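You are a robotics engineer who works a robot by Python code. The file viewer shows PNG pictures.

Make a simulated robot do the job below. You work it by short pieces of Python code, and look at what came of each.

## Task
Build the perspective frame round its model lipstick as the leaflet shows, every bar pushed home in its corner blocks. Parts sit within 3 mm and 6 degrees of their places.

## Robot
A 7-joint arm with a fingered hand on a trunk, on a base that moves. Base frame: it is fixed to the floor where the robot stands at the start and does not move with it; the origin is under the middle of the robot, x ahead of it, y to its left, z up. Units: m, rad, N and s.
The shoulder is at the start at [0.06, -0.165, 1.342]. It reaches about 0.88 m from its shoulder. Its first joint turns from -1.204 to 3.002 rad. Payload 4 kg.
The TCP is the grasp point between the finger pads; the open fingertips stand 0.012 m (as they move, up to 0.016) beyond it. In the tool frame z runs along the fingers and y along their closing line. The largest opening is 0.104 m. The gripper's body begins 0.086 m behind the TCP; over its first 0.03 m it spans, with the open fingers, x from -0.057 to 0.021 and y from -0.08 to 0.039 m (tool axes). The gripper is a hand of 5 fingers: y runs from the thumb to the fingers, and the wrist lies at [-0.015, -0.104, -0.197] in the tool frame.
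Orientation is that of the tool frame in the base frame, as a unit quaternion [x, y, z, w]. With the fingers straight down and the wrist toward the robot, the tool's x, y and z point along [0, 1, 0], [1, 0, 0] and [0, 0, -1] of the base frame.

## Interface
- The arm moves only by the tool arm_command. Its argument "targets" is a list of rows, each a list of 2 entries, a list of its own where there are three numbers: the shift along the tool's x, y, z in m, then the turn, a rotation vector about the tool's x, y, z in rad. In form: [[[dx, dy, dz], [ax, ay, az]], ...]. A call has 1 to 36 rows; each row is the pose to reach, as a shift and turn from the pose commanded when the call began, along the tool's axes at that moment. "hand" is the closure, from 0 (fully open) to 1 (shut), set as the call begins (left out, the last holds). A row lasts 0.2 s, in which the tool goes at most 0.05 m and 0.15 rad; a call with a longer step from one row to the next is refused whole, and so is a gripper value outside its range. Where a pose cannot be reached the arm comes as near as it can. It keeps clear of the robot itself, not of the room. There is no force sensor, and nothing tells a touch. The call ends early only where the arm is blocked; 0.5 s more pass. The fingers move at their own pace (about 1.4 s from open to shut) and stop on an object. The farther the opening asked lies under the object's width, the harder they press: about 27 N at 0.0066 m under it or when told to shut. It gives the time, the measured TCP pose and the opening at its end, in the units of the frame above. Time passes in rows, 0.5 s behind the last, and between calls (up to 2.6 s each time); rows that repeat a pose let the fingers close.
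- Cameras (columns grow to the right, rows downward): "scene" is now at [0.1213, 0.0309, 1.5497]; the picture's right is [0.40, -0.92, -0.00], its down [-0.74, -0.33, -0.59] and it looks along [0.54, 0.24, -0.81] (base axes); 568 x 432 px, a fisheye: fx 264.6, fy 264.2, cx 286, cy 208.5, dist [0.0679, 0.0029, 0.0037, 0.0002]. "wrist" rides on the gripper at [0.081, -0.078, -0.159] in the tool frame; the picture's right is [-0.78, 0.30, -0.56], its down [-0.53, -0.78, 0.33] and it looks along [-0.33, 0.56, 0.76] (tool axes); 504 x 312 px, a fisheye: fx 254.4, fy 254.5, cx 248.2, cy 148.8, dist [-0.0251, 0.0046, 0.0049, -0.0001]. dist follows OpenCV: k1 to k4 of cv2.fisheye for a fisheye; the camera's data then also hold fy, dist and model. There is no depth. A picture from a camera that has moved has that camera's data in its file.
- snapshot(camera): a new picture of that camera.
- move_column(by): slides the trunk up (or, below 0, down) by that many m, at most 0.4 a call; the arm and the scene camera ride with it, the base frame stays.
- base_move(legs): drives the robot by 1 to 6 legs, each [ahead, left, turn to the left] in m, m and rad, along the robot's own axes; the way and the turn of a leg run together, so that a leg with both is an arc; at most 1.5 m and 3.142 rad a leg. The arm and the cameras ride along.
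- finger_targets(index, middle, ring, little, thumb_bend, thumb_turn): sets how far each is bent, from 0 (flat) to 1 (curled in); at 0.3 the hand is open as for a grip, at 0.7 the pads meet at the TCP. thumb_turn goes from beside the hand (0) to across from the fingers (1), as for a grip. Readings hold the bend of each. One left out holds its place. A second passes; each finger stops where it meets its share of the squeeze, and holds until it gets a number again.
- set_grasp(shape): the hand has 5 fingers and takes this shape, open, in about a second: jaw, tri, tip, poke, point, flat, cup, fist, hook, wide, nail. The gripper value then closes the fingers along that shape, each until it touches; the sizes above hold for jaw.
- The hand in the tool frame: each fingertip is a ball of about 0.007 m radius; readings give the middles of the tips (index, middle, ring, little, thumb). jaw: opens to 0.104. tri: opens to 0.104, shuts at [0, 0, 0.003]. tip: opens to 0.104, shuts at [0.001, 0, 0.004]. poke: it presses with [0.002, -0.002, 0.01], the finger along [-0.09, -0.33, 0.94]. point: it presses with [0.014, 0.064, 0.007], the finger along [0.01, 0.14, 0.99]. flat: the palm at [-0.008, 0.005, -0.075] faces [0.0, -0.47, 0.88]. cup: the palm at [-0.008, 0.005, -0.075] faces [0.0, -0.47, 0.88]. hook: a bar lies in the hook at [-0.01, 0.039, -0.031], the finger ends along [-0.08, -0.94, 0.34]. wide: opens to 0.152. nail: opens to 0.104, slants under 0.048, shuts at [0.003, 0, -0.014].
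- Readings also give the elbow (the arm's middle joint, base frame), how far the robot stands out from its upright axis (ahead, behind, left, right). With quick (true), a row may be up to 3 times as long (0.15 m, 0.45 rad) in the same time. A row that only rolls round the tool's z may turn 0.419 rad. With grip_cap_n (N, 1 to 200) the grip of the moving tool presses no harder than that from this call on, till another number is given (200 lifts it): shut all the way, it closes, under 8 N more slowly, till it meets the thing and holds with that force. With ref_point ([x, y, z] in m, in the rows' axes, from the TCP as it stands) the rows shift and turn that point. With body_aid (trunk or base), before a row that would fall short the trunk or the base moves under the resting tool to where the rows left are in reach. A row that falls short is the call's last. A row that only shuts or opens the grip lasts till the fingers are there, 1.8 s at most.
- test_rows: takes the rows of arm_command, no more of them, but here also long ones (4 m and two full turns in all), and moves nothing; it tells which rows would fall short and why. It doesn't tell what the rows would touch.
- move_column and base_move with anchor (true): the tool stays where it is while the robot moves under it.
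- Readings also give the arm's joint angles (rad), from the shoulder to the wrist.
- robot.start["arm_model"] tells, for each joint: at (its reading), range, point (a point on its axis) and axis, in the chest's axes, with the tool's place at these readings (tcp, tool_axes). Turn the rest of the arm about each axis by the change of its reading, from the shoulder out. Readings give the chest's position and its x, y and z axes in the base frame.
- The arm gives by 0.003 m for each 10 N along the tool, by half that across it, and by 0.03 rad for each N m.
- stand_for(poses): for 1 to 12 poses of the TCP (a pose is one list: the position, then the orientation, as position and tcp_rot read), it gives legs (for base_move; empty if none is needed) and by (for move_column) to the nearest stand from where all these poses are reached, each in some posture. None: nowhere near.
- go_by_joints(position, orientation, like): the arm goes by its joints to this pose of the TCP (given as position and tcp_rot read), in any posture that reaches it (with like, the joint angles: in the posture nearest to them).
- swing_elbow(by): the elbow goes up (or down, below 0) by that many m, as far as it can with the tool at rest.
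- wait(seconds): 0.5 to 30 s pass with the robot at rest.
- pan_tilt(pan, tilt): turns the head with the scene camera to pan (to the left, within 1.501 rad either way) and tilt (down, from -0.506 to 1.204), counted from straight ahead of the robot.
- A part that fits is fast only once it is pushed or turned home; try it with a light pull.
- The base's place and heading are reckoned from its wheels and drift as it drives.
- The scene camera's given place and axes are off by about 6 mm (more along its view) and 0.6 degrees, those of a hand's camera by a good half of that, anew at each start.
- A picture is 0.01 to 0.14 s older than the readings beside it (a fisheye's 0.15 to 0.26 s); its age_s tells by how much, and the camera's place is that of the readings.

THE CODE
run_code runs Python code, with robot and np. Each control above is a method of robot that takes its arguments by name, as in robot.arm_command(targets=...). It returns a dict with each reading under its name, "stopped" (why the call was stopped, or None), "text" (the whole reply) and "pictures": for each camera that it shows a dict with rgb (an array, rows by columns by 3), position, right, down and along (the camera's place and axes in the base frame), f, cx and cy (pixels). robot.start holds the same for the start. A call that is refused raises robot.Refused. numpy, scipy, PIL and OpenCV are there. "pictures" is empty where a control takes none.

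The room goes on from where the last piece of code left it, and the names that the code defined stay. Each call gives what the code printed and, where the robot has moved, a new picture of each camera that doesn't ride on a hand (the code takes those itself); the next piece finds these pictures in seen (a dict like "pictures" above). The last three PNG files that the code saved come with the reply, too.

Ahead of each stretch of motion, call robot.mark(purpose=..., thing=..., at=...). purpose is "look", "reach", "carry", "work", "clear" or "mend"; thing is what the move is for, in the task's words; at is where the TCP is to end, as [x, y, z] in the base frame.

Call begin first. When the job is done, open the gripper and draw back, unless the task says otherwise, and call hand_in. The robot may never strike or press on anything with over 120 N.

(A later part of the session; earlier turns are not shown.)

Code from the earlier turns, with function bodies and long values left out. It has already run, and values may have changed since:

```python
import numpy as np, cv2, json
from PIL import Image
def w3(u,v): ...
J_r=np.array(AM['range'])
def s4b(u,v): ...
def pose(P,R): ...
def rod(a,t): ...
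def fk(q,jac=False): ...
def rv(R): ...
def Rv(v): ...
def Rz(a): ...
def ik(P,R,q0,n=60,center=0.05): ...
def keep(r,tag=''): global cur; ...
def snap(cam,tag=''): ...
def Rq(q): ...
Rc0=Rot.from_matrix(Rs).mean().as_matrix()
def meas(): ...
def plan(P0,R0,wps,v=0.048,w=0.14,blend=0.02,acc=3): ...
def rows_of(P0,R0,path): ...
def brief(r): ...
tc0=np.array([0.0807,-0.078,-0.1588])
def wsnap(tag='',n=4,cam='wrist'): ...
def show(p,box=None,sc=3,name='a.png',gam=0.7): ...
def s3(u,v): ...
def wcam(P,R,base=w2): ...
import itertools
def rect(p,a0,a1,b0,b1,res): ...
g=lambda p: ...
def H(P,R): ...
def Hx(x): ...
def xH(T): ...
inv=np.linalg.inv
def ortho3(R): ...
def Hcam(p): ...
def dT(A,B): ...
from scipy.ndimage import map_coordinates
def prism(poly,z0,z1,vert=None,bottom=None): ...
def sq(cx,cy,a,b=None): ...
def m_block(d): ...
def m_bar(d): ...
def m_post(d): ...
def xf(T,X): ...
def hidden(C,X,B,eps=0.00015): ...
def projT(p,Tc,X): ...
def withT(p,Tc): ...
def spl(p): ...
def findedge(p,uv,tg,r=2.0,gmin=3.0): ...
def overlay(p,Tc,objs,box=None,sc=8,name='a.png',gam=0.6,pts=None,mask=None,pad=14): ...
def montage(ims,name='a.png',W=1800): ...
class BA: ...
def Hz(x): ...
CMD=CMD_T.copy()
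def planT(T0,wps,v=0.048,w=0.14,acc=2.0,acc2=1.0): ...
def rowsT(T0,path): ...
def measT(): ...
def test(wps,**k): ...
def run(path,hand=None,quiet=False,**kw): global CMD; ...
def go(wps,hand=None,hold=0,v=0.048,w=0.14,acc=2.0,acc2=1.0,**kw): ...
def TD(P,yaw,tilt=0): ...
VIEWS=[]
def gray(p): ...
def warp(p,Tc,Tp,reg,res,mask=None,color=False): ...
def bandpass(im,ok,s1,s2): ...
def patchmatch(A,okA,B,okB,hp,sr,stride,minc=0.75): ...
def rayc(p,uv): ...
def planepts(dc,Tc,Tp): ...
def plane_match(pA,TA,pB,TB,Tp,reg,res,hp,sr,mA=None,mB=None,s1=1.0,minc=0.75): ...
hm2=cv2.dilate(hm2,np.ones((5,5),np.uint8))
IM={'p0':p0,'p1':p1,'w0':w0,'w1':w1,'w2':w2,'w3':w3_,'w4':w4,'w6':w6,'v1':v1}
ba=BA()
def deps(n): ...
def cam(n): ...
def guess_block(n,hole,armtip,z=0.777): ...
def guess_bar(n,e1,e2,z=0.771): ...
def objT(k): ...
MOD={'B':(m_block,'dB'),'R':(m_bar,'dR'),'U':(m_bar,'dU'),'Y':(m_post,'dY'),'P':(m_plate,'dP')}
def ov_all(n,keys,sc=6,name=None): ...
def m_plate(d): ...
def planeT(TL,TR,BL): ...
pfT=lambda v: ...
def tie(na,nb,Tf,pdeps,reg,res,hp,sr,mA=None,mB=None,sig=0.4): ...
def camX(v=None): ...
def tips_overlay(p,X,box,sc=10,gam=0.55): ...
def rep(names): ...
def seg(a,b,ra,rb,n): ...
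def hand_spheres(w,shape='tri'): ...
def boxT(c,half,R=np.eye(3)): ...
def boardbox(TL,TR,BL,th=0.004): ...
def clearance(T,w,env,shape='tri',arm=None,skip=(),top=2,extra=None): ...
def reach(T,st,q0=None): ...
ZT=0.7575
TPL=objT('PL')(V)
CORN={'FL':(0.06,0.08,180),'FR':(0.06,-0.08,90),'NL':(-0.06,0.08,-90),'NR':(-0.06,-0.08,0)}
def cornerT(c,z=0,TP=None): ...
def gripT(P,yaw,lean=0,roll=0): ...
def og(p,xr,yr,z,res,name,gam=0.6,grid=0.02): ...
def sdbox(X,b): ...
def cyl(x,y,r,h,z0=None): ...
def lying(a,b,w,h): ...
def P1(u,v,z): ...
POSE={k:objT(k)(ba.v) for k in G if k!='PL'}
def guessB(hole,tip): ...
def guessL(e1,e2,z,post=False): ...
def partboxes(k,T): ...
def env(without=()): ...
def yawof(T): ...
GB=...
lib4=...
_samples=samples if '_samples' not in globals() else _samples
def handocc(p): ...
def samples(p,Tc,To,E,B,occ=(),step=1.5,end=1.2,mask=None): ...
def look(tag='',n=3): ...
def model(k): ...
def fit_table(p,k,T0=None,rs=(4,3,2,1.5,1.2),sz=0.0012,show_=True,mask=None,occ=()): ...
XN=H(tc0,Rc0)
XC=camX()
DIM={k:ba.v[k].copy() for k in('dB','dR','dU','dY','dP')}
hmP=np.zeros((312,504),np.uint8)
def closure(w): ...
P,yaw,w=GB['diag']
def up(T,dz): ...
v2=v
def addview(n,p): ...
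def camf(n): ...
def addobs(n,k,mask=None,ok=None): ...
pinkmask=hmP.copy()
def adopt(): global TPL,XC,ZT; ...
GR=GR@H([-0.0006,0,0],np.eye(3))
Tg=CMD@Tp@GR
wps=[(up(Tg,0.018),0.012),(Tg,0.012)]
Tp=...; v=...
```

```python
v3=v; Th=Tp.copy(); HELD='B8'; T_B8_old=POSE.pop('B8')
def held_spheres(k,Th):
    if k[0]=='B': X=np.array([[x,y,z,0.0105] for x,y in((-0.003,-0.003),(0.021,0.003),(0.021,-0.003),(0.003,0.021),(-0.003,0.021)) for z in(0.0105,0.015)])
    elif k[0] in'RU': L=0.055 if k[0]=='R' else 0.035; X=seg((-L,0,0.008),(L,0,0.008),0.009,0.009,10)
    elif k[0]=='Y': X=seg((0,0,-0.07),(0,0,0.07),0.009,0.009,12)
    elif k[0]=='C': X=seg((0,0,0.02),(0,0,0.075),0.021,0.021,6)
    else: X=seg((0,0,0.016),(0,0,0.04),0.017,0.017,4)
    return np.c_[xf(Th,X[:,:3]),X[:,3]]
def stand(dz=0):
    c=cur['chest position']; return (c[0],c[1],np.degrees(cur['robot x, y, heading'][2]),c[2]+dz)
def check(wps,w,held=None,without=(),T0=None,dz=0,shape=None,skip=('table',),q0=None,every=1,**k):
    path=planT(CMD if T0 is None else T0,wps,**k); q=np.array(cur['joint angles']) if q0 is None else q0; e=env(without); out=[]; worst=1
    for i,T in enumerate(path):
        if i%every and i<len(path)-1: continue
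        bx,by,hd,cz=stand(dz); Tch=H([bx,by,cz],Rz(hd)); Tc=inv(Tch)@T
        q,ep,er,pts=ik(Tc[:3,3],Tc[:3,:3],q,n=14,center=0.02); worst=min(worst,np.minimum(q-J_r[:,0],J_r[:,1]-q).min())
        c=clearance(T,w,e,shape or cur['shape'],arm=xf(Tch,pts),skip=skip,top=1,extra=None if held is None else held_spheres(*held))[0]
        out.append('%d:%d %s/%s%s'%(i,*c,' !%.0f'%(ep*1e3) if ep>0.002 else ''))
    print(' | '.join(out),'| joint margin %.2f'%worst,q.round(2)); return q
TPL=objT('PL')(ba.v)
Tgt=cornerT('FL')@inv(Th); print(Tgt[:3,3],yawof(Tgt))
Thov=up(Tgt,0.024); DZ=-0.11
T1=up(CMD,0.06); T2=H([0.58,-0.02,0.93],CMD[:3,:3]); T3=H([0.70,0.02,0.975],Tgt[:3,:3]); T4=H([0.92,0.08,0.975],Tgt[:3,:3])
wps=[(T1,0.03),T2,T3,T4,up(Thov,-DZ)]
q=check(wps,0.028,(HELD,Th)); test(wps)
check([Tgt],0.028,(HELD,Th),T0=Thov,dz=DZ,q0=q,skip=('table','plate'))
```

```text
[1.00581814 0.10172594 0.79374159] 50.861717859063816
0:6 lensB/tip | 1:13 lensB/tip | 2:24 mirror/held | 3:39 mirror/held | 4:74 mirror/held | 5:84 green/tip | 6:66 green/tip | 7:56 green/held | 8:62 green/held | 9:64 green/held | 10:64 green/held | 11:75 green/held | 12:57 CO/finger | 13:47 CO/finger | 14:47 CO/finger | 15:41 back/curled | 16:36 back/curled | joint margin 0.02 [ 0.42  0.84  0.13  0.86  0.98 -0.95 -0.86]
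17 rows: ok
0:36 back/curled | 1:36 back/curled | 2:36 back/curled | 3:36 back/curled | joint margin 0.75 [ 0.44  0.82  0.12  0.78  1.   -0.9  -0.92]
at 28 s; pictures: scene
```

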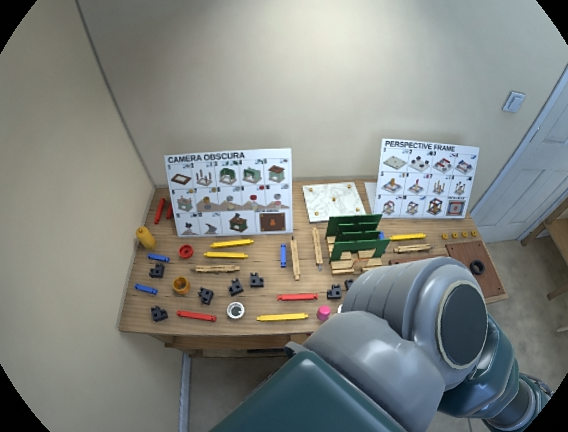

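```python
def column(by,anchor=False):
    global CMD
    z0=cur['chest position'][2]
    r=keep(robot.move_column(by=float(by),**({'anchor':True} if anchor else {})))
    if not anchor: CMD=up(CMD,by)
    brief(r); e=dT(measT(),CMD); print('   meas-cmd mm',e[:3].round(1),'deg',e[3:].round(2),'chest dz %.4f'%(r['chest position'][2]-z0),r['stands out']); return r
robot.mark(purpose='carry',thing='corner block to the far left peg',at=Tgt[:3,3].tolist())
go(wps); print(cur['chest position'])
column(DZ)
v=look('hover FL'); show(v,name='b.png',gam=0.9)
Tc=v['T']@XC
overlay(v,Tc,[(TPL,*model('P')),(v['T']@Th,*model('B'))],box=(90,60,330,300),sc=6,name='a.png');
```

```text
t 32.0 P [1.004, 0.1016, 0.9258] yaw 50.8 z [ 0.156 -0.138 -0.978] w 0.023 q [0.382, 0.846, 0.141, 0.916, 0.979, -0.956, -0.831] elb [0.5996, -0.0201, 1.1446] chest z 1.3428  
   meas-cmd mm [-1.8 -0.1 -1.9] deg [-0.09 -0.04 -0.04]
[0.1932, 0.1653, 1.3428]
t 34.0 P [1.003, 0.1013, 0.8175] yaw 50.7 z [ 0.156 -0.138 -0.978] w 0.0233 q [0.382, 0.841, 0.155, 0.916, 0.969, -0.963, -0.836] elb [0.6007, -0.0152, 1.0305] chest z 1.2327  
   meas-cmd mm [-2.8 -0.4 -0.2] deg [-0.08 -0.04 -0.15] chest dz -0.1101 [0.591, 0.24, 0.24, 0.665]
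at 34 s; pictures: scene, b.png, a.png
```

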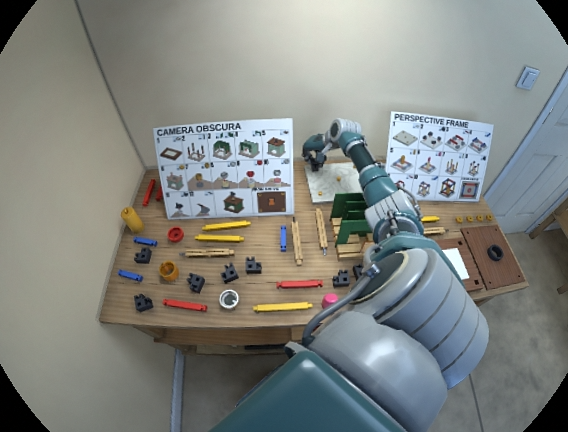

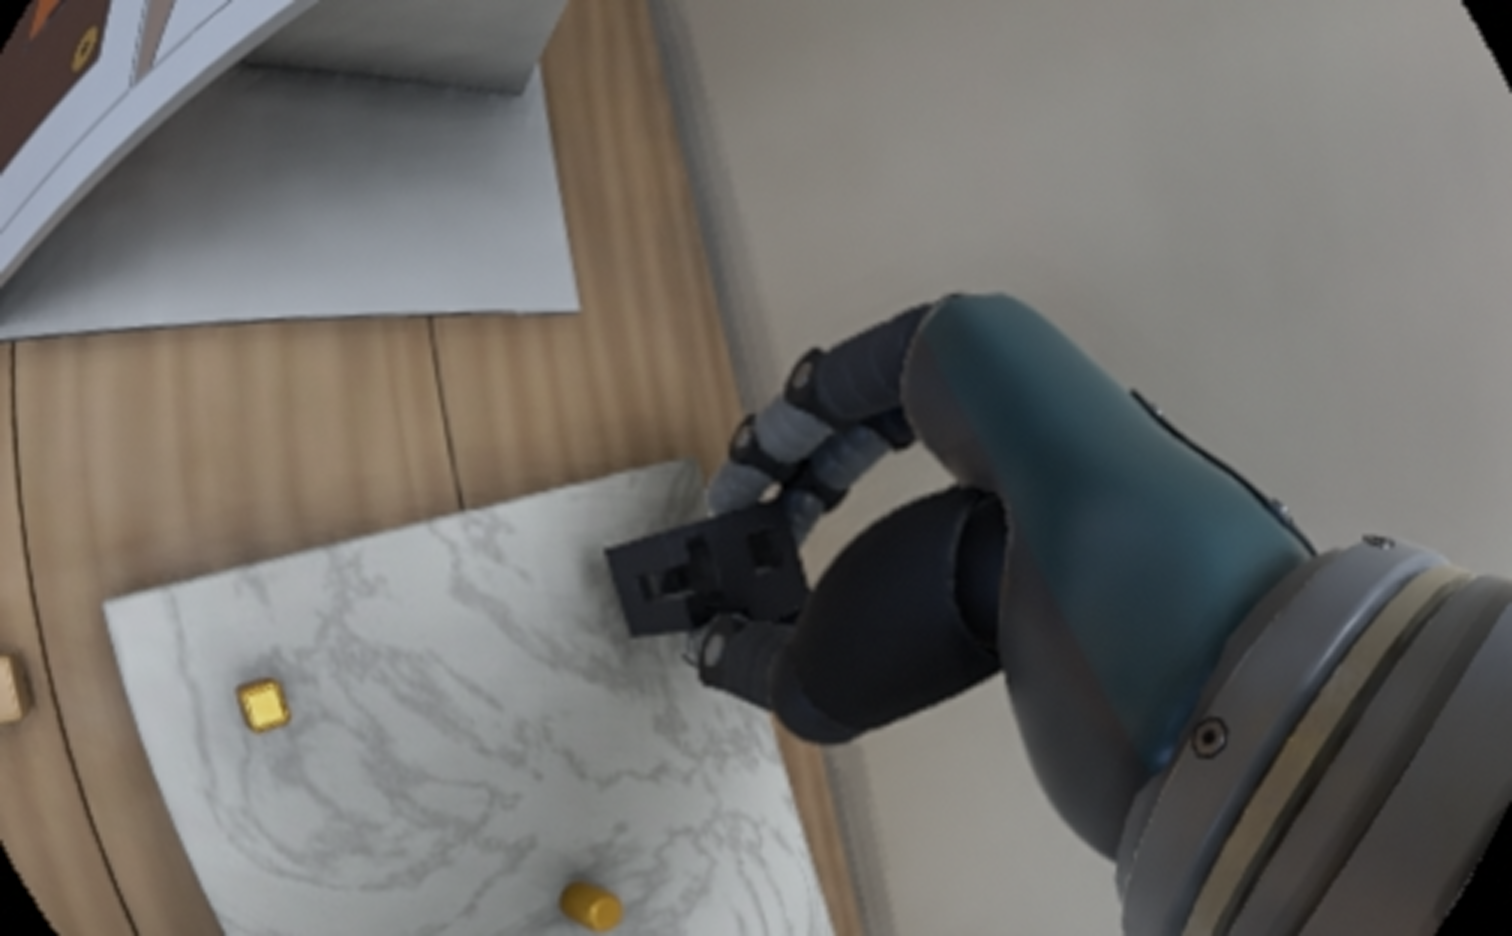

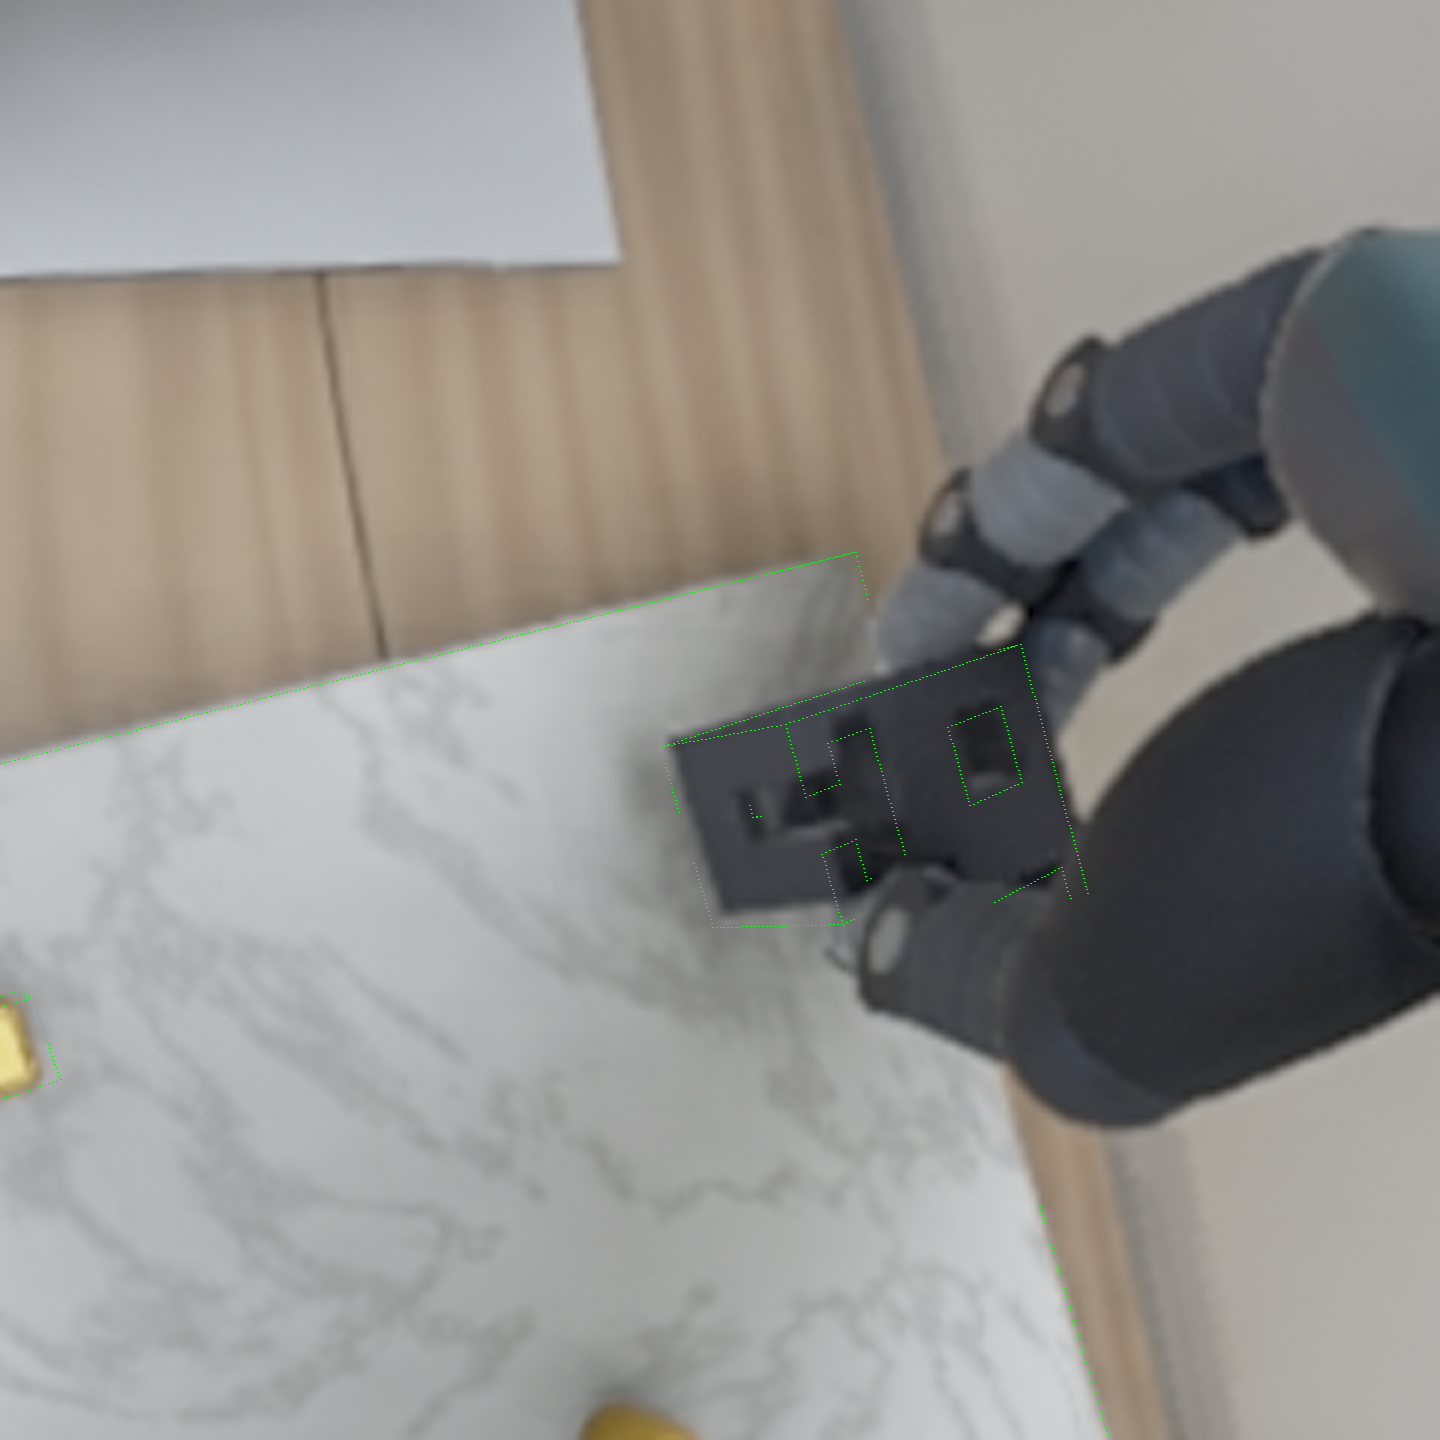

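```python
print(cur['fingertips'],cur['bend'])
v=look('hover FL',n=8); v['gam']=0.5; v4=v
def hi(p,box,sc=12,lo=None,top=None):
    im=p['avg'][box[1]:box[3],box[0]:box[2]]; lo=np.percentile(im,0.5) if lo is None else lo; top=np.percentile(im,45) if top is None else top
    im=cv2.resize(im,None,fx=sc,fy=sc,interpolation=cv2.INTER_CUBIC); x=np.maximum((im-lo)/(top-lo),0)
    return (255*np.where(x<1,0.75*x,0.75+0.25*(1-np.exp(-(x-1)/2)))).astype(np.uint8)
def fit_held(p,k,Th,sig=(0.003,0.05),rs=(3,3,2,1.5,1.2,1.2),gmin=1.5,mask=None,quiet=False):
    b=BA(); b.add('o',np.zeros(6),np.r_[np.broadcast_to(sig[0],3),np.broadcast_to(sig[1],3)]); E,B=model(k)
    f=lambda v:H(Th[:3,3]+Th[:3,:3]@v['o'][:3],Th[:3,:3]@Rv(v['o'][3:]))
    b.edge(p,['o'],lambda v:XC,f,lambda v:(E,B),mask=hmP if mask is None else mask,gmin=gmin); b.solve(rs)
    if not quiet: print(k,'in hand moved mm',(b.v['o'][:3]*1000).round(1),'deg',np.degrees(b.v['o'][3:]).round(2),'sd',(b.sd('o')[:3]*1000).round(2),np.degrees(b.sd('o')[3:]).round(2),b.stats())
    p['pts']=b.edges[0]['q']; return f(b.v)
def ovh(p,objs,box,sc=12,pts=None,**k):
    im=hi(p,box,sc,**k)
    for To,E,B in objs:
        for u in ((samples(p,XC,To,E,B,step=6/sc,end=1e-4)[2]-box[:2]+.5)*sc-.5).round().astype(int): cv2.circle(im,tuple(map(int,u)),1,(0,255,0),-1)
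    if pts is not None:
        for u in ((pts-box[:2]+.5)*sc-.5).round().astype(int): cv2.circle(im,tuple(map(int,u)),2,(255,0,255),-1)
    return im
Th2=fit_held(v,'B',Th)
box=(195,155,280,235)
montage([hi(v,box,10),ovh(v,[(Th2,*model('B'))],box,10,v['pts'])],'a.png')
```

```text
[[0.0088, 0.0196, 0.0025], [-0.0084, 0.0192, 0.0036], [-0.0259, -0.0046, -0.0657], [-0.0367, -0.005, -0.0709], [0.0002, -0.0173, 0.0015]] [0.6, 0.61, 1.0, 1.0, 0.61, 1.0]
B in hand moved mm [-2.6  0.  -0.9] deg [ 3.28  0.4  -1.23] sd [0.36 0.13 0.37] [0.25 0.31 0.21] [(180, 184, 0.18)]
at 34 s; pictures: a.png
```

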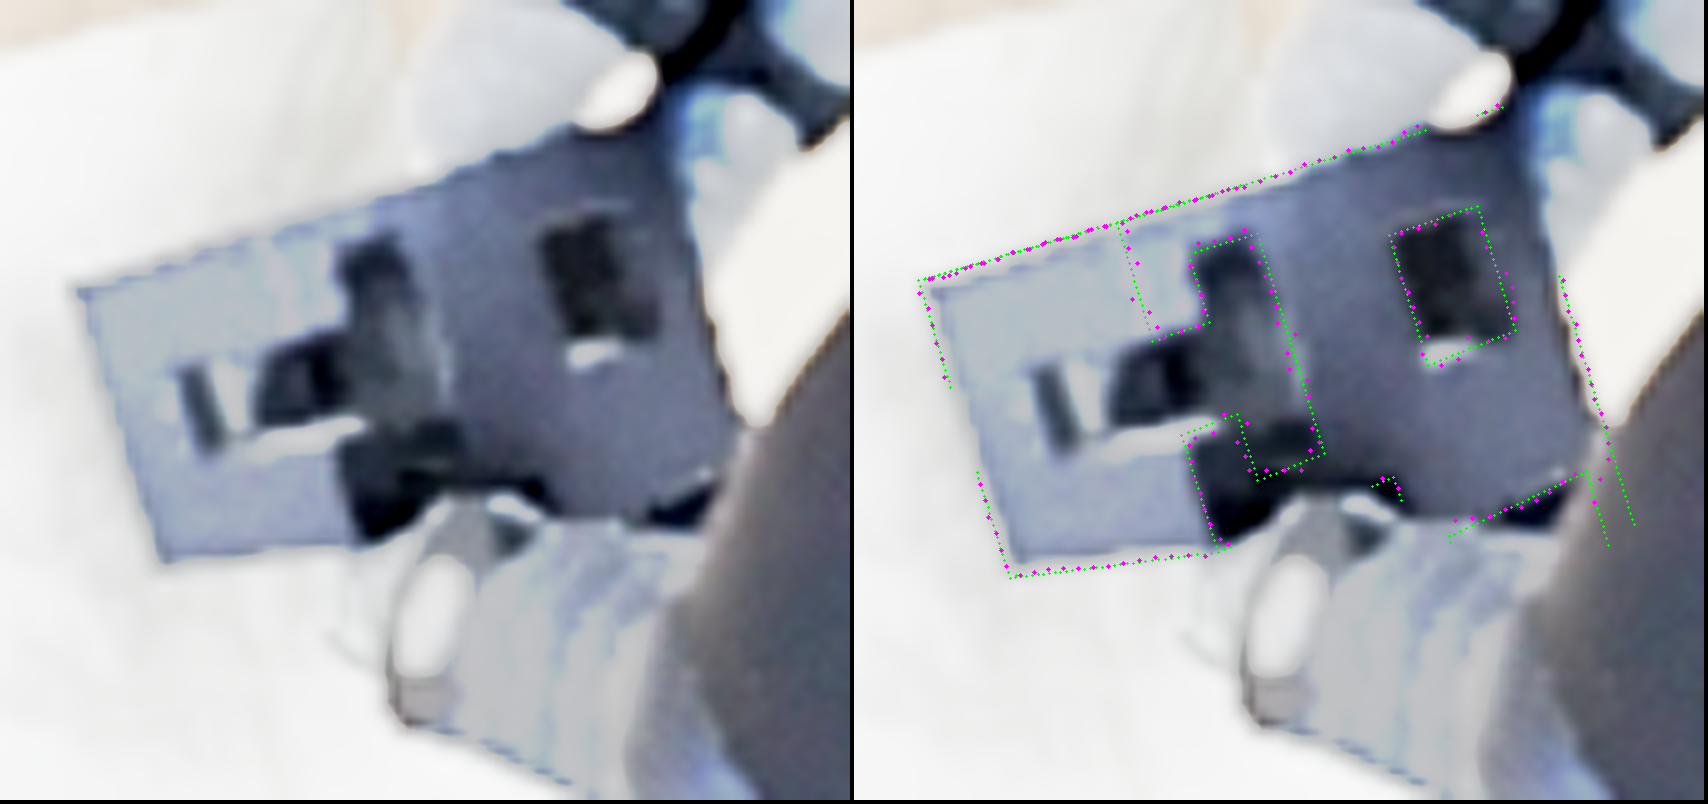

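```python
v['gam']=1.0; v.pop('spl',None)
Th2=fit_held(v,'B',Th,gmin=1.0)
print('TCP point of the block moved (tool mm)',((Th2@inv(Th))[:3,3]*1000).round(2),np.degrees(rv((Th2@inv(Th))[:3,:3])).round(2))
# edge profile along the lower silhouette
E,B=model('B'); I,T,uv,tg=samples(v,XC,Th2,E,B,step=0.3)
for e in np.unique(I):
    k=I==e
    if k.sum()>30:
        n=np.stack([-tg[k,1],tg[k,0]],1); s=np.arange(-4,4.1,0.5); pts=uv[k][:,None]+n[:,None]*s[None,:,None]
        print(e,map_coordinates(spl(v)[1],[pts[...,1],pts[...,0]],order=3,prefilter=False).mean(0).round(0))
montage([ovh(v,[(Th2,*model('B'))],box,10,v['pts'])],'a.png')
```

```text
B in hand moved mm [-1.9 -0.2  0.1] deg [ 3.26  0.66 -1.02] sd [0.37 0.12 0.39] [0.25 0.36 0.22] [(188, 195, 0.16)]
TCP point of the block moved (tool mm) [-0.1   2.12 -0.23] [ 1.93 -2.81  0.66]
0 [21. 22. 22. 21. 21. 21. 25. 33. 44. 55. 63. 66. 66. 65. 64. 63. 62.]
1 [31. 31. 31. 30. 31. 31. 32. 33. 33. 33. 32. 31. 31. 30. 30. 31. 31.]
5 [19. 19. 19. 19. 20. 20. 21. 21. 21. 19. 18. 16. 16. 16. 16. 16. 15.]
9 [10. 10. 10. 10. 10. 10. 11. 15. 19. 23. 26. 27. 28. 28. 28. 28. 29.]
16 [21. 20. 20. 20. 20. 21. 21. 21. 18. 16. 15. 16. 19. 22. 25. 27. 28.]
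21 [21. 21. 21. 20. 20. 20. 24. 32. 44. 56. 65. 68. 69. 68. 67. 66. 65.]
22 [30. 30. 30. 29. 29. 30. 34. 44. 58. 71. 80. 84. 85. 85. 85. 85. 86.]
31 [103. 102. 101. 101. 101. 100.  95.  84.  67.  49.  37.  30.  29.  30.
  31.  31.  31.]
32 [28. 27. 27. 26. 26. 28. 35. 47. 62. 76. 84. 86. 86. 86. 87. 87. 87.]
36 [12. 12. 12. 11. 11. 12. 12. 14. 15. 17. 18. 19. 19. 19. 19. 19. 20.]
38 [11. 11. 12. 13. 14. 15. 15. 16. 17. 17. 18. 18. 18. 18. 18. 18. 17.]
at 34 s; pictures: a.png
```

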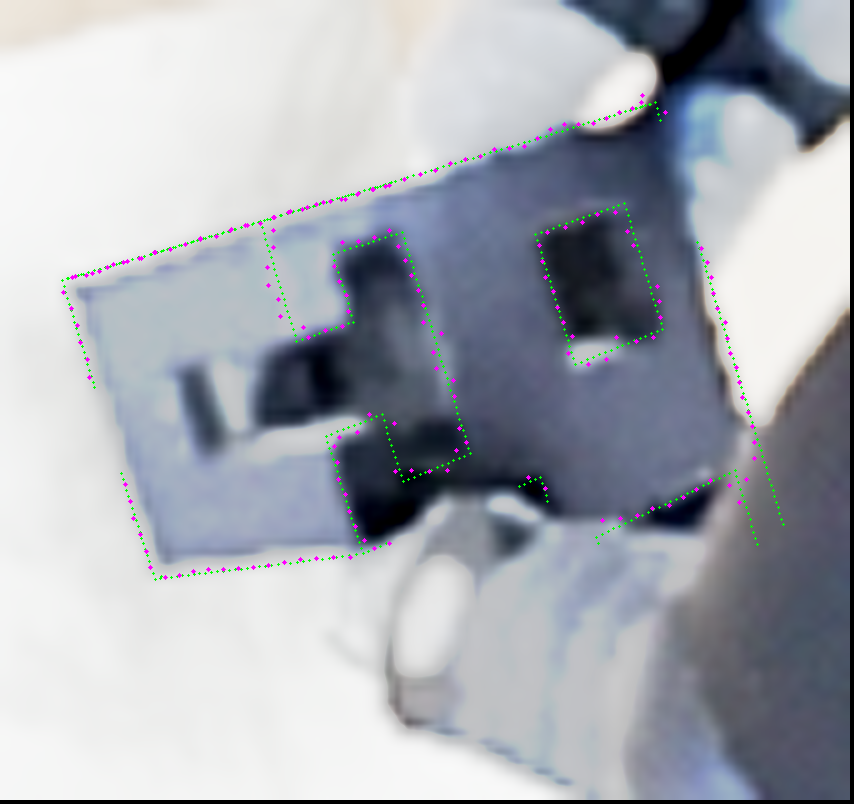

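```python
def handmask(p,grow=3,objs=()):
    m=hmP.copy(); S=handocc(p); I4=np.eye(4)
    for s in S:
        u=projT(p,I4,s[None,:3])[0]; cv2.circle(m,(int(round(u[0])),int(round(u[1]))),int(np.ceil(p['f']*s[3]/np.linalg.norm(s[:3])*1.1)),1,-1)
    for T,B in objs:   # T in the tool frame
        for b in B:
            X=np.array(list(itertools.product(b[0:2],b[2:4],b[4:6]))); X=np.vstack([X,(X[:,None]+X[None]).reshape(-1,3)/2]); cv2.fillConvexPoly(m,cv2.convexHull(projT(p,XC,xf(T,X)).round().astype(np.int32)),1)
    return cv2.dilate(m,np.ones((2*grow+1,2*grow+1),np.uint8))
PEGB=np.array([[x-.006,x+.006,y-.006,y+.006,0,.014] for x,y in((.06,.08),(.06,-.08),(-.06,.08),(-.06,-.08),(0,0))])
addview('v3',v3); addobs('v3','B6'); addview('v4',v4)
m4=handmask(v4,2,[(Th2,model('B')[1])]); addobs('v4','PL',m4)
m4p=handmask(v4,2,[(Th2,model('B')[1]),(inv(v4['T'])@TPL,PEGB)])
for nb in ('w3','w4'): tie('v4',nb,objT('PL'),['oPL','zt','dP'],(-0.089,0.089,-0.109,0.109),0.0007,14,7,m4p,hm2)
ba.prior['dP'][1][:2]=1.0
ba.solve(rs=(5,4,3,2,1.5,1.2)); print(ba.stats()[-2:])
rep(['Xw','cv1','cv2','cv3','cv4','cw6','zt','dB','dR','dP','oPL'])
im=overlay(v4,camf('v4')(ba.v),[(objT('PL')(ba.v),*m_plate(ba.v['dP']))],box=(20,130,300,312),sc=6,name='a.png',mask=m4,gam=0.9)
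```

```text
v4 w3 73
v4 w4 79
[(164, 172, 0.16), (271, 276, 0.14)]
Xw [-1.2  2.7 -0.9] [-0.16 -0.14  0.06] [0.7 0.6 1.2]
cv1 [ 2.  -0.2 -1.2] [ 0.05 -0.03 -0.03] [0.4 0.5 0.4]
cv2 [-0.3 -0.5  0.8] [-0.    0.04  0.06] [0.4 0.4 0.4]
cv3 [-0.4 -0.2 -0.1] [ 0.03 -0.02  0.  ] [0.4 0.4 0.5]
cv4 [-0.2  0.2  0.7] [ 0.01  0.   -0.01] [0.5 0.5 0.5]
cw6 [-0.5  0.5 -0.6] [-0.09 -0.01 -0.03] [0.6 0.6 0.5]
zt [0.759] [0.0013]
dB [11.83 29.72 17.75 24.38  8.22  3.32  5.06 25.01] [0.04 0.09 0.07 0.09 0.06 0.08 0.05 0.13]
dR [61.17  7.72  5.19  7.09  2.8   7.49 14.31] [0.19 0.05 0.16 0.17 0.1  0.1  0.22]
dP [ 89.6  109.56  17.13  60.    80.     4.45  11.21] [0.09 0.1  0.49 0.01 0.01 0.05 0.23]
oPL [0.9577 0.0181 0.133 ] [0.0007 0.0007 0.0016]
at 34 s; pictures: a.png
```

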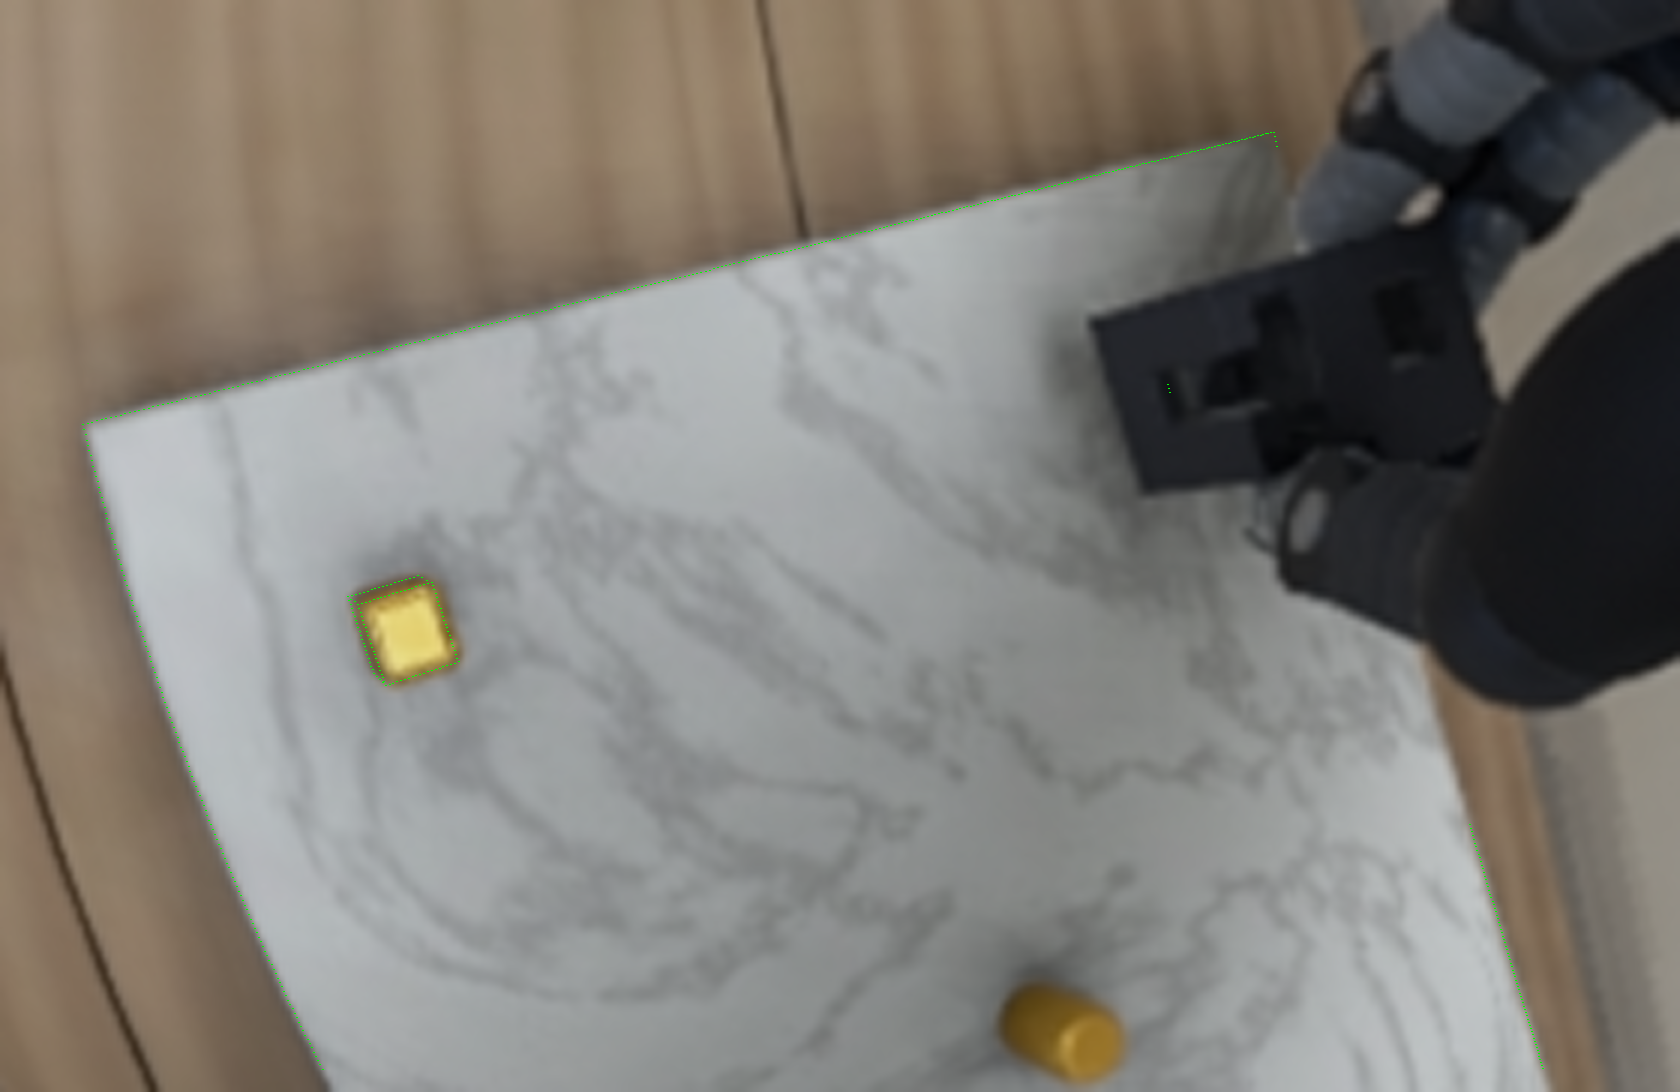

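```python
ba.term(['dB','dR','dP'],lambda v:np.array([((v['dB'][2]+v['dB'][3])/2+v['dR'][0]-v['dR'][2]/2-v['dP'][4])/0.05,(v['dP'][4]-v['dP'][3]-20)/0.05]))
ba.prior['dP'][1][3:5]=0.4
ba.solve(rs=(1.5,1.2)); rep(['Xw','cv1','cv2','cv3','cv4','cw6','zt','dB','dR','dP','oPL'])
def adopt():
    global XC,ZT,TPL,CORN
    XC=camX(); ZT=float(ba.v['zt'][0])
    for p in VIEWS: p.pop('hs',None)
    for k in('dB','dR','dY','dP'): DIM[k]=ba.v[k].copy()
    DIM['dU']=DIM['dR'].copy(); DIM['dU'][0]-=DIM['dP'][4]-DIM['dP'][3]
    a,b=DIM['dP'][3:5]/1000; CORN={'FL':(a,b,180),'FR':(a,-b,90),'NL':(-a,b,-90),'NR':(-a,-b,0)}
adopt(); TPL=objT('PL')(ba.v)
# marble template in the plate frame
TREG=(-0.0885,0.0885,-0.1085,0.1085); TRES=0.0006
def make_template(views):
    global TEX,TEXOK
    acc=0;wt=0
    for p,Tc,Tp,m in views:
        A,ok=warp(p,Tc,Tp,TREG,TRES,m)
        xs=np.arange(TREG[0],TREG[1],TRES); ys=np.arange(TREG[2],TREG[3],TRES); X,Y=np.meshgrid(xs,ys,indexing='ij')
        Cc=xf(inv(Tp),Tc[:3,3][None])[0]; d=np.sqrt((X-Cc[0])**2+(Y-Cc[1])**2+Cc[2]**2)
        w=cv2.GaussianBlur(cv2.erode(ok.astype(np.float32),np.ones((5,5)),borderValue=1),(0,0),2)*ok*(Cc[2]/d**3*0.04)**3
        acc=acc+bandpass(np.log(np.maximum(A,5))*150,ok,0.7,7)*w; wt=wt+w
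    TEX=(acc/(wt+1e-9)).astype(np.float32); TEXOK=wt>1e-3
def pmask(p,Tc,Tp,base,B=PEGB):
    m=base.copy()
    for b in B:
        X=np.array(list(itertools.product(b[0:2],b[2:4],b[4:6]))); cv2.fillConvexPoly(m,cv2.convexHull(projT(p,Tc,xf(Tp,X)).round().astype(np.int32)),1)
    return m
TV=[(IM[n],camf(n)(ba.v),TPL,pmask(IM[n],camf(n)(ba.v),TPL,m)) for n,m in (('w3',hm2),('w4',hm2),('v4',m4))]
make_template(TV); Image.fromarray(np.clip(TEX[::-1,::-1]*8+128,0,255).astype(np.uint8)).resize((1085,885)).save('b.png')
BUILT={}   # parts in place, in the plate frame
def fit_plate(p,held=None,TP0=None,sig=(0.004,0.004,0.0012,0.002,0.002,0.03),rs=(5,3,2,1.5,1.2),useparts=True,quiet=False):
    TP0=TPL if TP0 is None else TP0; Tc=p['T']@XC; b=BA(); b.add('o',np.zeros(6),sig)
    f=lambda v:TP0@Hx(v['o'])
    ho=[] if held is None else [(held[1],model(held[0])[1])]
    base=handmask(p,2,ho); E,B=model('P')
    sel=list(range(8))+[8+12*i+j for i,c in enumerate(('NR','NL','FR','FL')) if 'B'+c not in BUILT for j in range(12)]
    b.edge(p,['o'],lambda v:Tc,f,lambda v:(E,B),mask=base,sel=sel,occ=lambda v:[(f(v)@T,model(k)[1]) for k,T in BUILT.items()]+OCC)
    if useparts:
        for k,T in BUILT.items():
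            if k[0] in 'BRUY': b.edge(p,['o'],lambda v:Tc,lambda v,T=T:f(v)@T,lambda v,m=model(k):m,mask=base,occ=lambda v,k=k:[(f(v)@T2,model(k2)[1]) for k2,T2 in BUILT.items() if k2!=k]+OCC,sig=0.6)
    b.solve(rs[:2]); n=0
    for sr,r in ((7,rs[2:-1]),(3,rs[-1:])):
        m=handmask(p,2,ho+[(inv(p['T'])@f(b.v),PEGB)]+[(inv(p['T'])@f(b.v)@T,model(k)[1]) for k,T in BUILT.items()])
        A,ok=warp(p,Tc,f(b.v),TREG,TRES,m); A=bandpass(np.log(np.maximum(A,5))*150,ok,0.7,7)
        mm=patchmatch(TEX,TEXOK,A,ok,12,sr,10,0.75); n=len(mm); b.terms=[]
        if n>=3:
            g=lambda ij:np.c_[TREG[0]+ij[:,0]*TRES,TREG[2]+ij[:,1]*TRES,0*ij[:,0]]
            Xt=g(mm[:,:2]); uv=projT(p,Tc,xf(f(b.v),g(mm[:,2:4]))); s=0.3*np.sqrt(1+n/30)
            b.term(['o'],lambda v:((projT(p,Tc,xf(f(v),Xt))-uv)/s).ravel(),True)
        b.solve(r)
    if not quiet: print('plate moved mm',(b.v['o'][:3]*1000).round(1),'deg',np.degrees(b.v['o'][3:]).round(2),'sd',(b.sd('o')[:3]*1000).round(2),'tex',n,round(float(np.median(np.abs(b.terms[0][1](b.v)))*s),2) if n>=3 else '',b.stats())
    p['TP']=f(b.v); return inv(p['T'])@f(b.v)
OCC=[]
def xd(T): return (xH(T)*[1e3,1e3,1e3,57.296,57.296,57.296]).round(2)
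v=v4
Th3=fit_table(v3,'B8',T0=T_B8_old,rs=(5,4,3,2,1.5,1.2),show_=False)
Th2=fit_held(v,'B',Th2,gmin=1.0); print(xd(Th2@inv(Th3)))
Tpl=fit_plate(v,('B',Th2))
print('block in its place frame',xd(inv(cornerT('FL',0,Tpl))@Th2))
```

```text
Xw [-1.3  2.6 -1.1] [-0.16 -0.1   0.08] [0.7 0.6 1.2]
cv1 [ 2.  -0.4 -1.4] [ 0.05 -0.03 -0.02] [0.4 0.5 0.4]
cv2 [-0.5 -0.3  0.7] [-0.01  0.02  0.06] [0.4 0.4 0.4]
cv3 [-0.7  0.  -0.1] [ 0.01 -0.04 -0.  ] [0.4 0.4 0.5]
cv4 [ 0.1 -0.   0.8] [ 0.03  0.04 -0.04] [0.5 0.5 0.5]
cw6 [-0.3  0.5 -0.7] [-0.07 -0.01  0.  ] [0.6 0.6 0.5]
zt [0.7579] [0.0013]
dB [11.9  29.89 17.81 24.54  8.29  3.37  5.11 25.19] [0.04 0.07 0.07 0.08 0.06 0.07 0.05 0.13]
dR [61.49  7.76  5.17  7.21  2.79  7.5  14.45] [0.13 0.05 0.16 0.17 0.1  0.11 0.22]
dP [ 89.83 109.73  18.17  60.07  80.09   4.62  11.62] [0.16 0.17 0.39 0.11 0.11 0.05 0.22]
oPL [0.9583 0.0182 0.133 ] [0.0009 0.0007 0.0016]
B8 moved mm [ 0.3 -0.6  2. ] deg [-0.03  0.04  2.02] sd [0.38 0.09 0.38] [(183, 203, 0.22)]
B in hand moved mm [-0.3  0.1 -0. ] deg [-0.05  0.03  0.08] sd [0.37 0.11 0.4 ] [0.26 0.36 0.21] [(189, 195, 0.15)]
[-0.12  2.12 -0.19  1.89 -2.8   0.73]
plate moved mm [-0.8 -0.   0.3] deg [ 0.05  0.06 -0.04] sd [0.07 0.05 0.14] tex 271 0.02 [(278, 280, 0.16)]
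block in its place frame [-0.72  0.67 21.14  3.4   0.73 -1.02]
at 34 s; pictures: b.png
```

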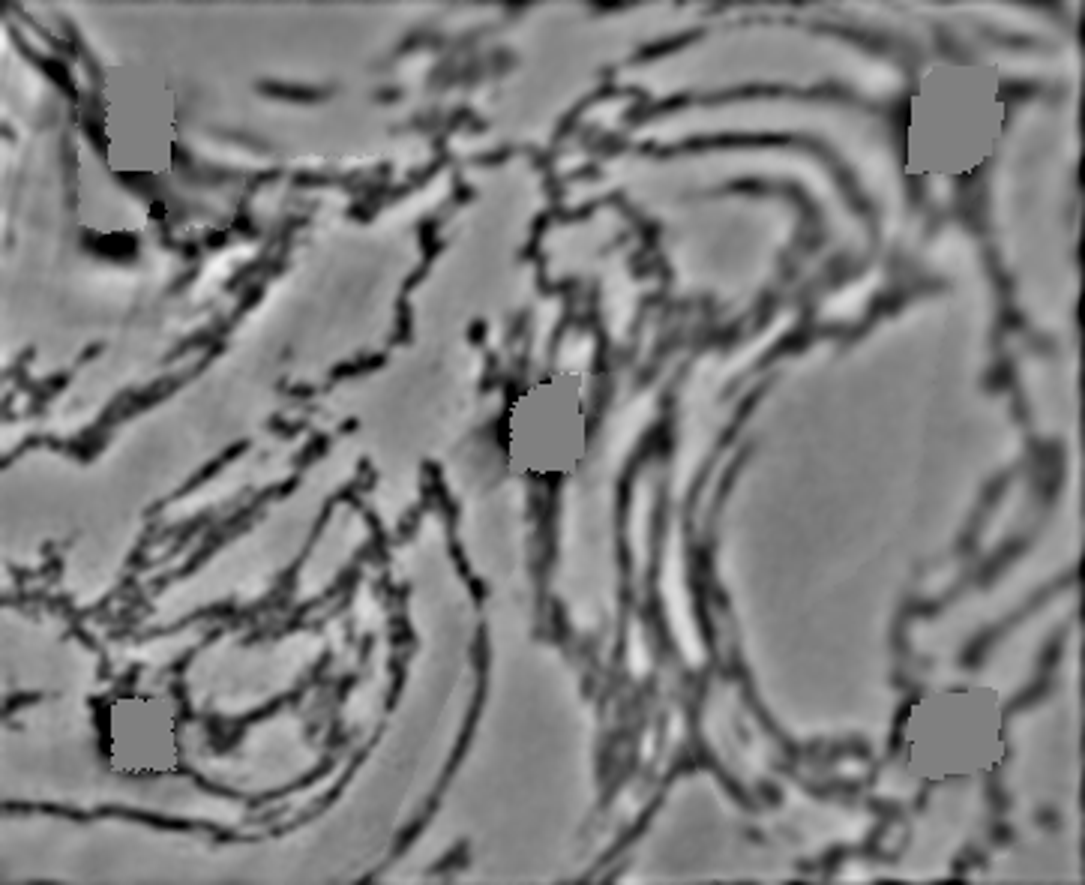

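```python
Th=Th2
def aim(Tplace_tool,Th,z=0): return CMD@Tplace_tool@H([0,0,z],np.eye(3))@inv(Th)
Tt=aim(cornerT('FL',0,Tpl),Th,0.0135)
go([Tt],v=0.006,w=0.03,acc=1,acc2=1,hold=1)
v=look('over FL',n=5); Th=fit_held(v,'B',Th,gmin=1.0,sig=(0.001,0.02)); Tpl=fit_plate(v,('B',Th)); print('block in its place frame',xd(inv(cornerT('FL',0,Tpl))@Th))
montage([ovh(v,[(Th,*model('B')),(cornerT('FL',0,Tpl),*model('B'))],(180,145,280,245),10)],'a.png')
```

```text
t 35.3 P [1.004, 0.1001, 0.8085] yaw 51.8 z [ 0.14  -0.082 -0.987] w 0.0233 q [0.412, 0.833, 0.18, 0.834, 1.047, -0.967, -0.939] elb [0.5976, -0.0109, 1.0358] chest z 1.2327  
   meas-cmd mm [-1.5 -1.  -1.4] deg [-0.29 -0.19 -0.05]
B in hand moved mm [-0.3  0.1 -0.2] deg [0.2  0.35 0.37] sd [0.34 0.12 0.37] [0.26 0.36 0.21] [(191, 196, 0.18)]
plate moved mm [ 0.1 -0.6 -0.2] deg [-0.02 -0.03  0.02] sd [0.07 0.04 0.14] tex 232 0.05 [(276, 276, 0.12)]
block in its place frame [-0.92  0.03 12.83  0.3   0.38  0.38]
at 35 s; pictures: scene, a.png
```

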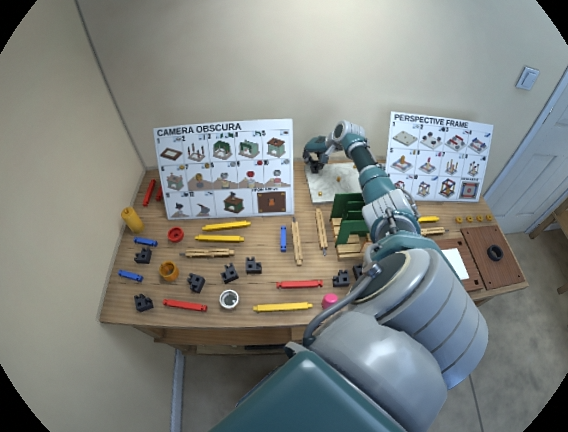

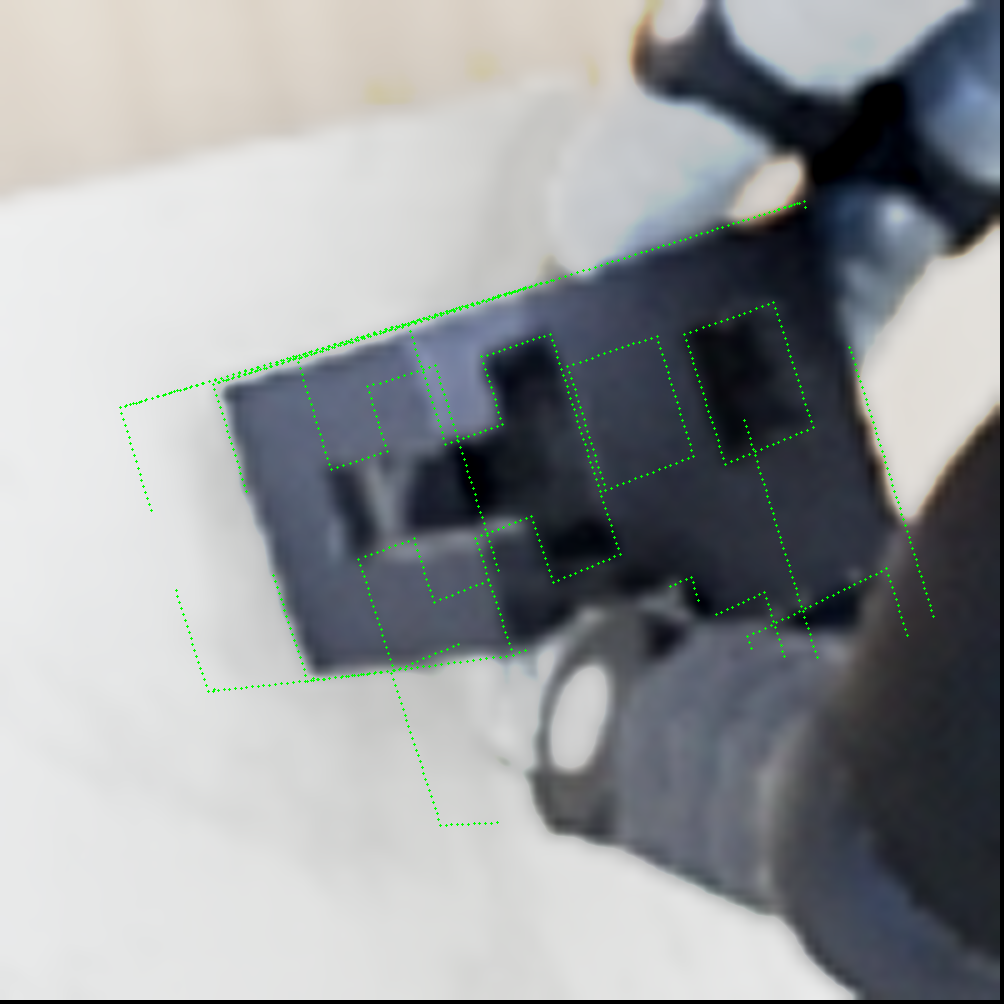

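```python
robot.mark(purpose='work',thing='press the corner block onto the far left peg',at=aim(cornerT('FL',0,Tpl),Th,0)[:3,3].tolist())
Tpl_=cornerT('FL',0,Tpl); C0=CMD.copy()
A=[aim(Tpl_,Th,z) for z in (0.0126,0.004)]
go([(A[0],0.002),(A[1],0.003)],acc=0.5,acc2=0.5,hold=1)
def state(c='FL',k='B',z=0,sig=(0.001,0.02),box=(180,145,280,245),tag=''):
    global v,Th,Tpl
    v=look(tag or c,n=5); Th=fit_held(v,k,Th,gmin=1.0,sig=sig); Tpl=fit_plate(v,(k,Th)); Tq=cornerT(c,z,Tpl); e=xd(inv(Tq)@Th); print('>> part in its place frame',e)
    montage([ovh(v,[(Th,*model(k))],box,8),show(v,box,8,None,0.7)],'a.png'); return e
state('FL')
```

```text
t 36.8 P [1.0032, 0.102, 0.8005] yaw 51.3 z [ 0.13  -0.075 -0.989] w 0.0233 q [0.415, 0.824, 0.182, 0.812, 1.052, -0.955, -0.948] elb [0.6017, -0.0065, 1.033] chest z 1.234  
   meas-cmd mm [-1.5  1.  -0.6] deg [-0.06 -0.06 -0.17]
B in hand moved mm [-0.2  0.1  0.1] deg [0.34 0.37 0.15] sd [0.33 0.11 0.38] [0.25 0.36 0.21] [(185, 198, 0.16)]
plate moved mm [0.3 0.9 0.6] deg [-0.   -0.01  0.01] sd [0.07 0.04 0.13] tex 198 0.06 [(269, 272, 0.13)]
>> part in its place frame [ 0.17 -0.15  4.62  0.09  0.36  0.04]
at 37 s; pictures: scene, a.png
```

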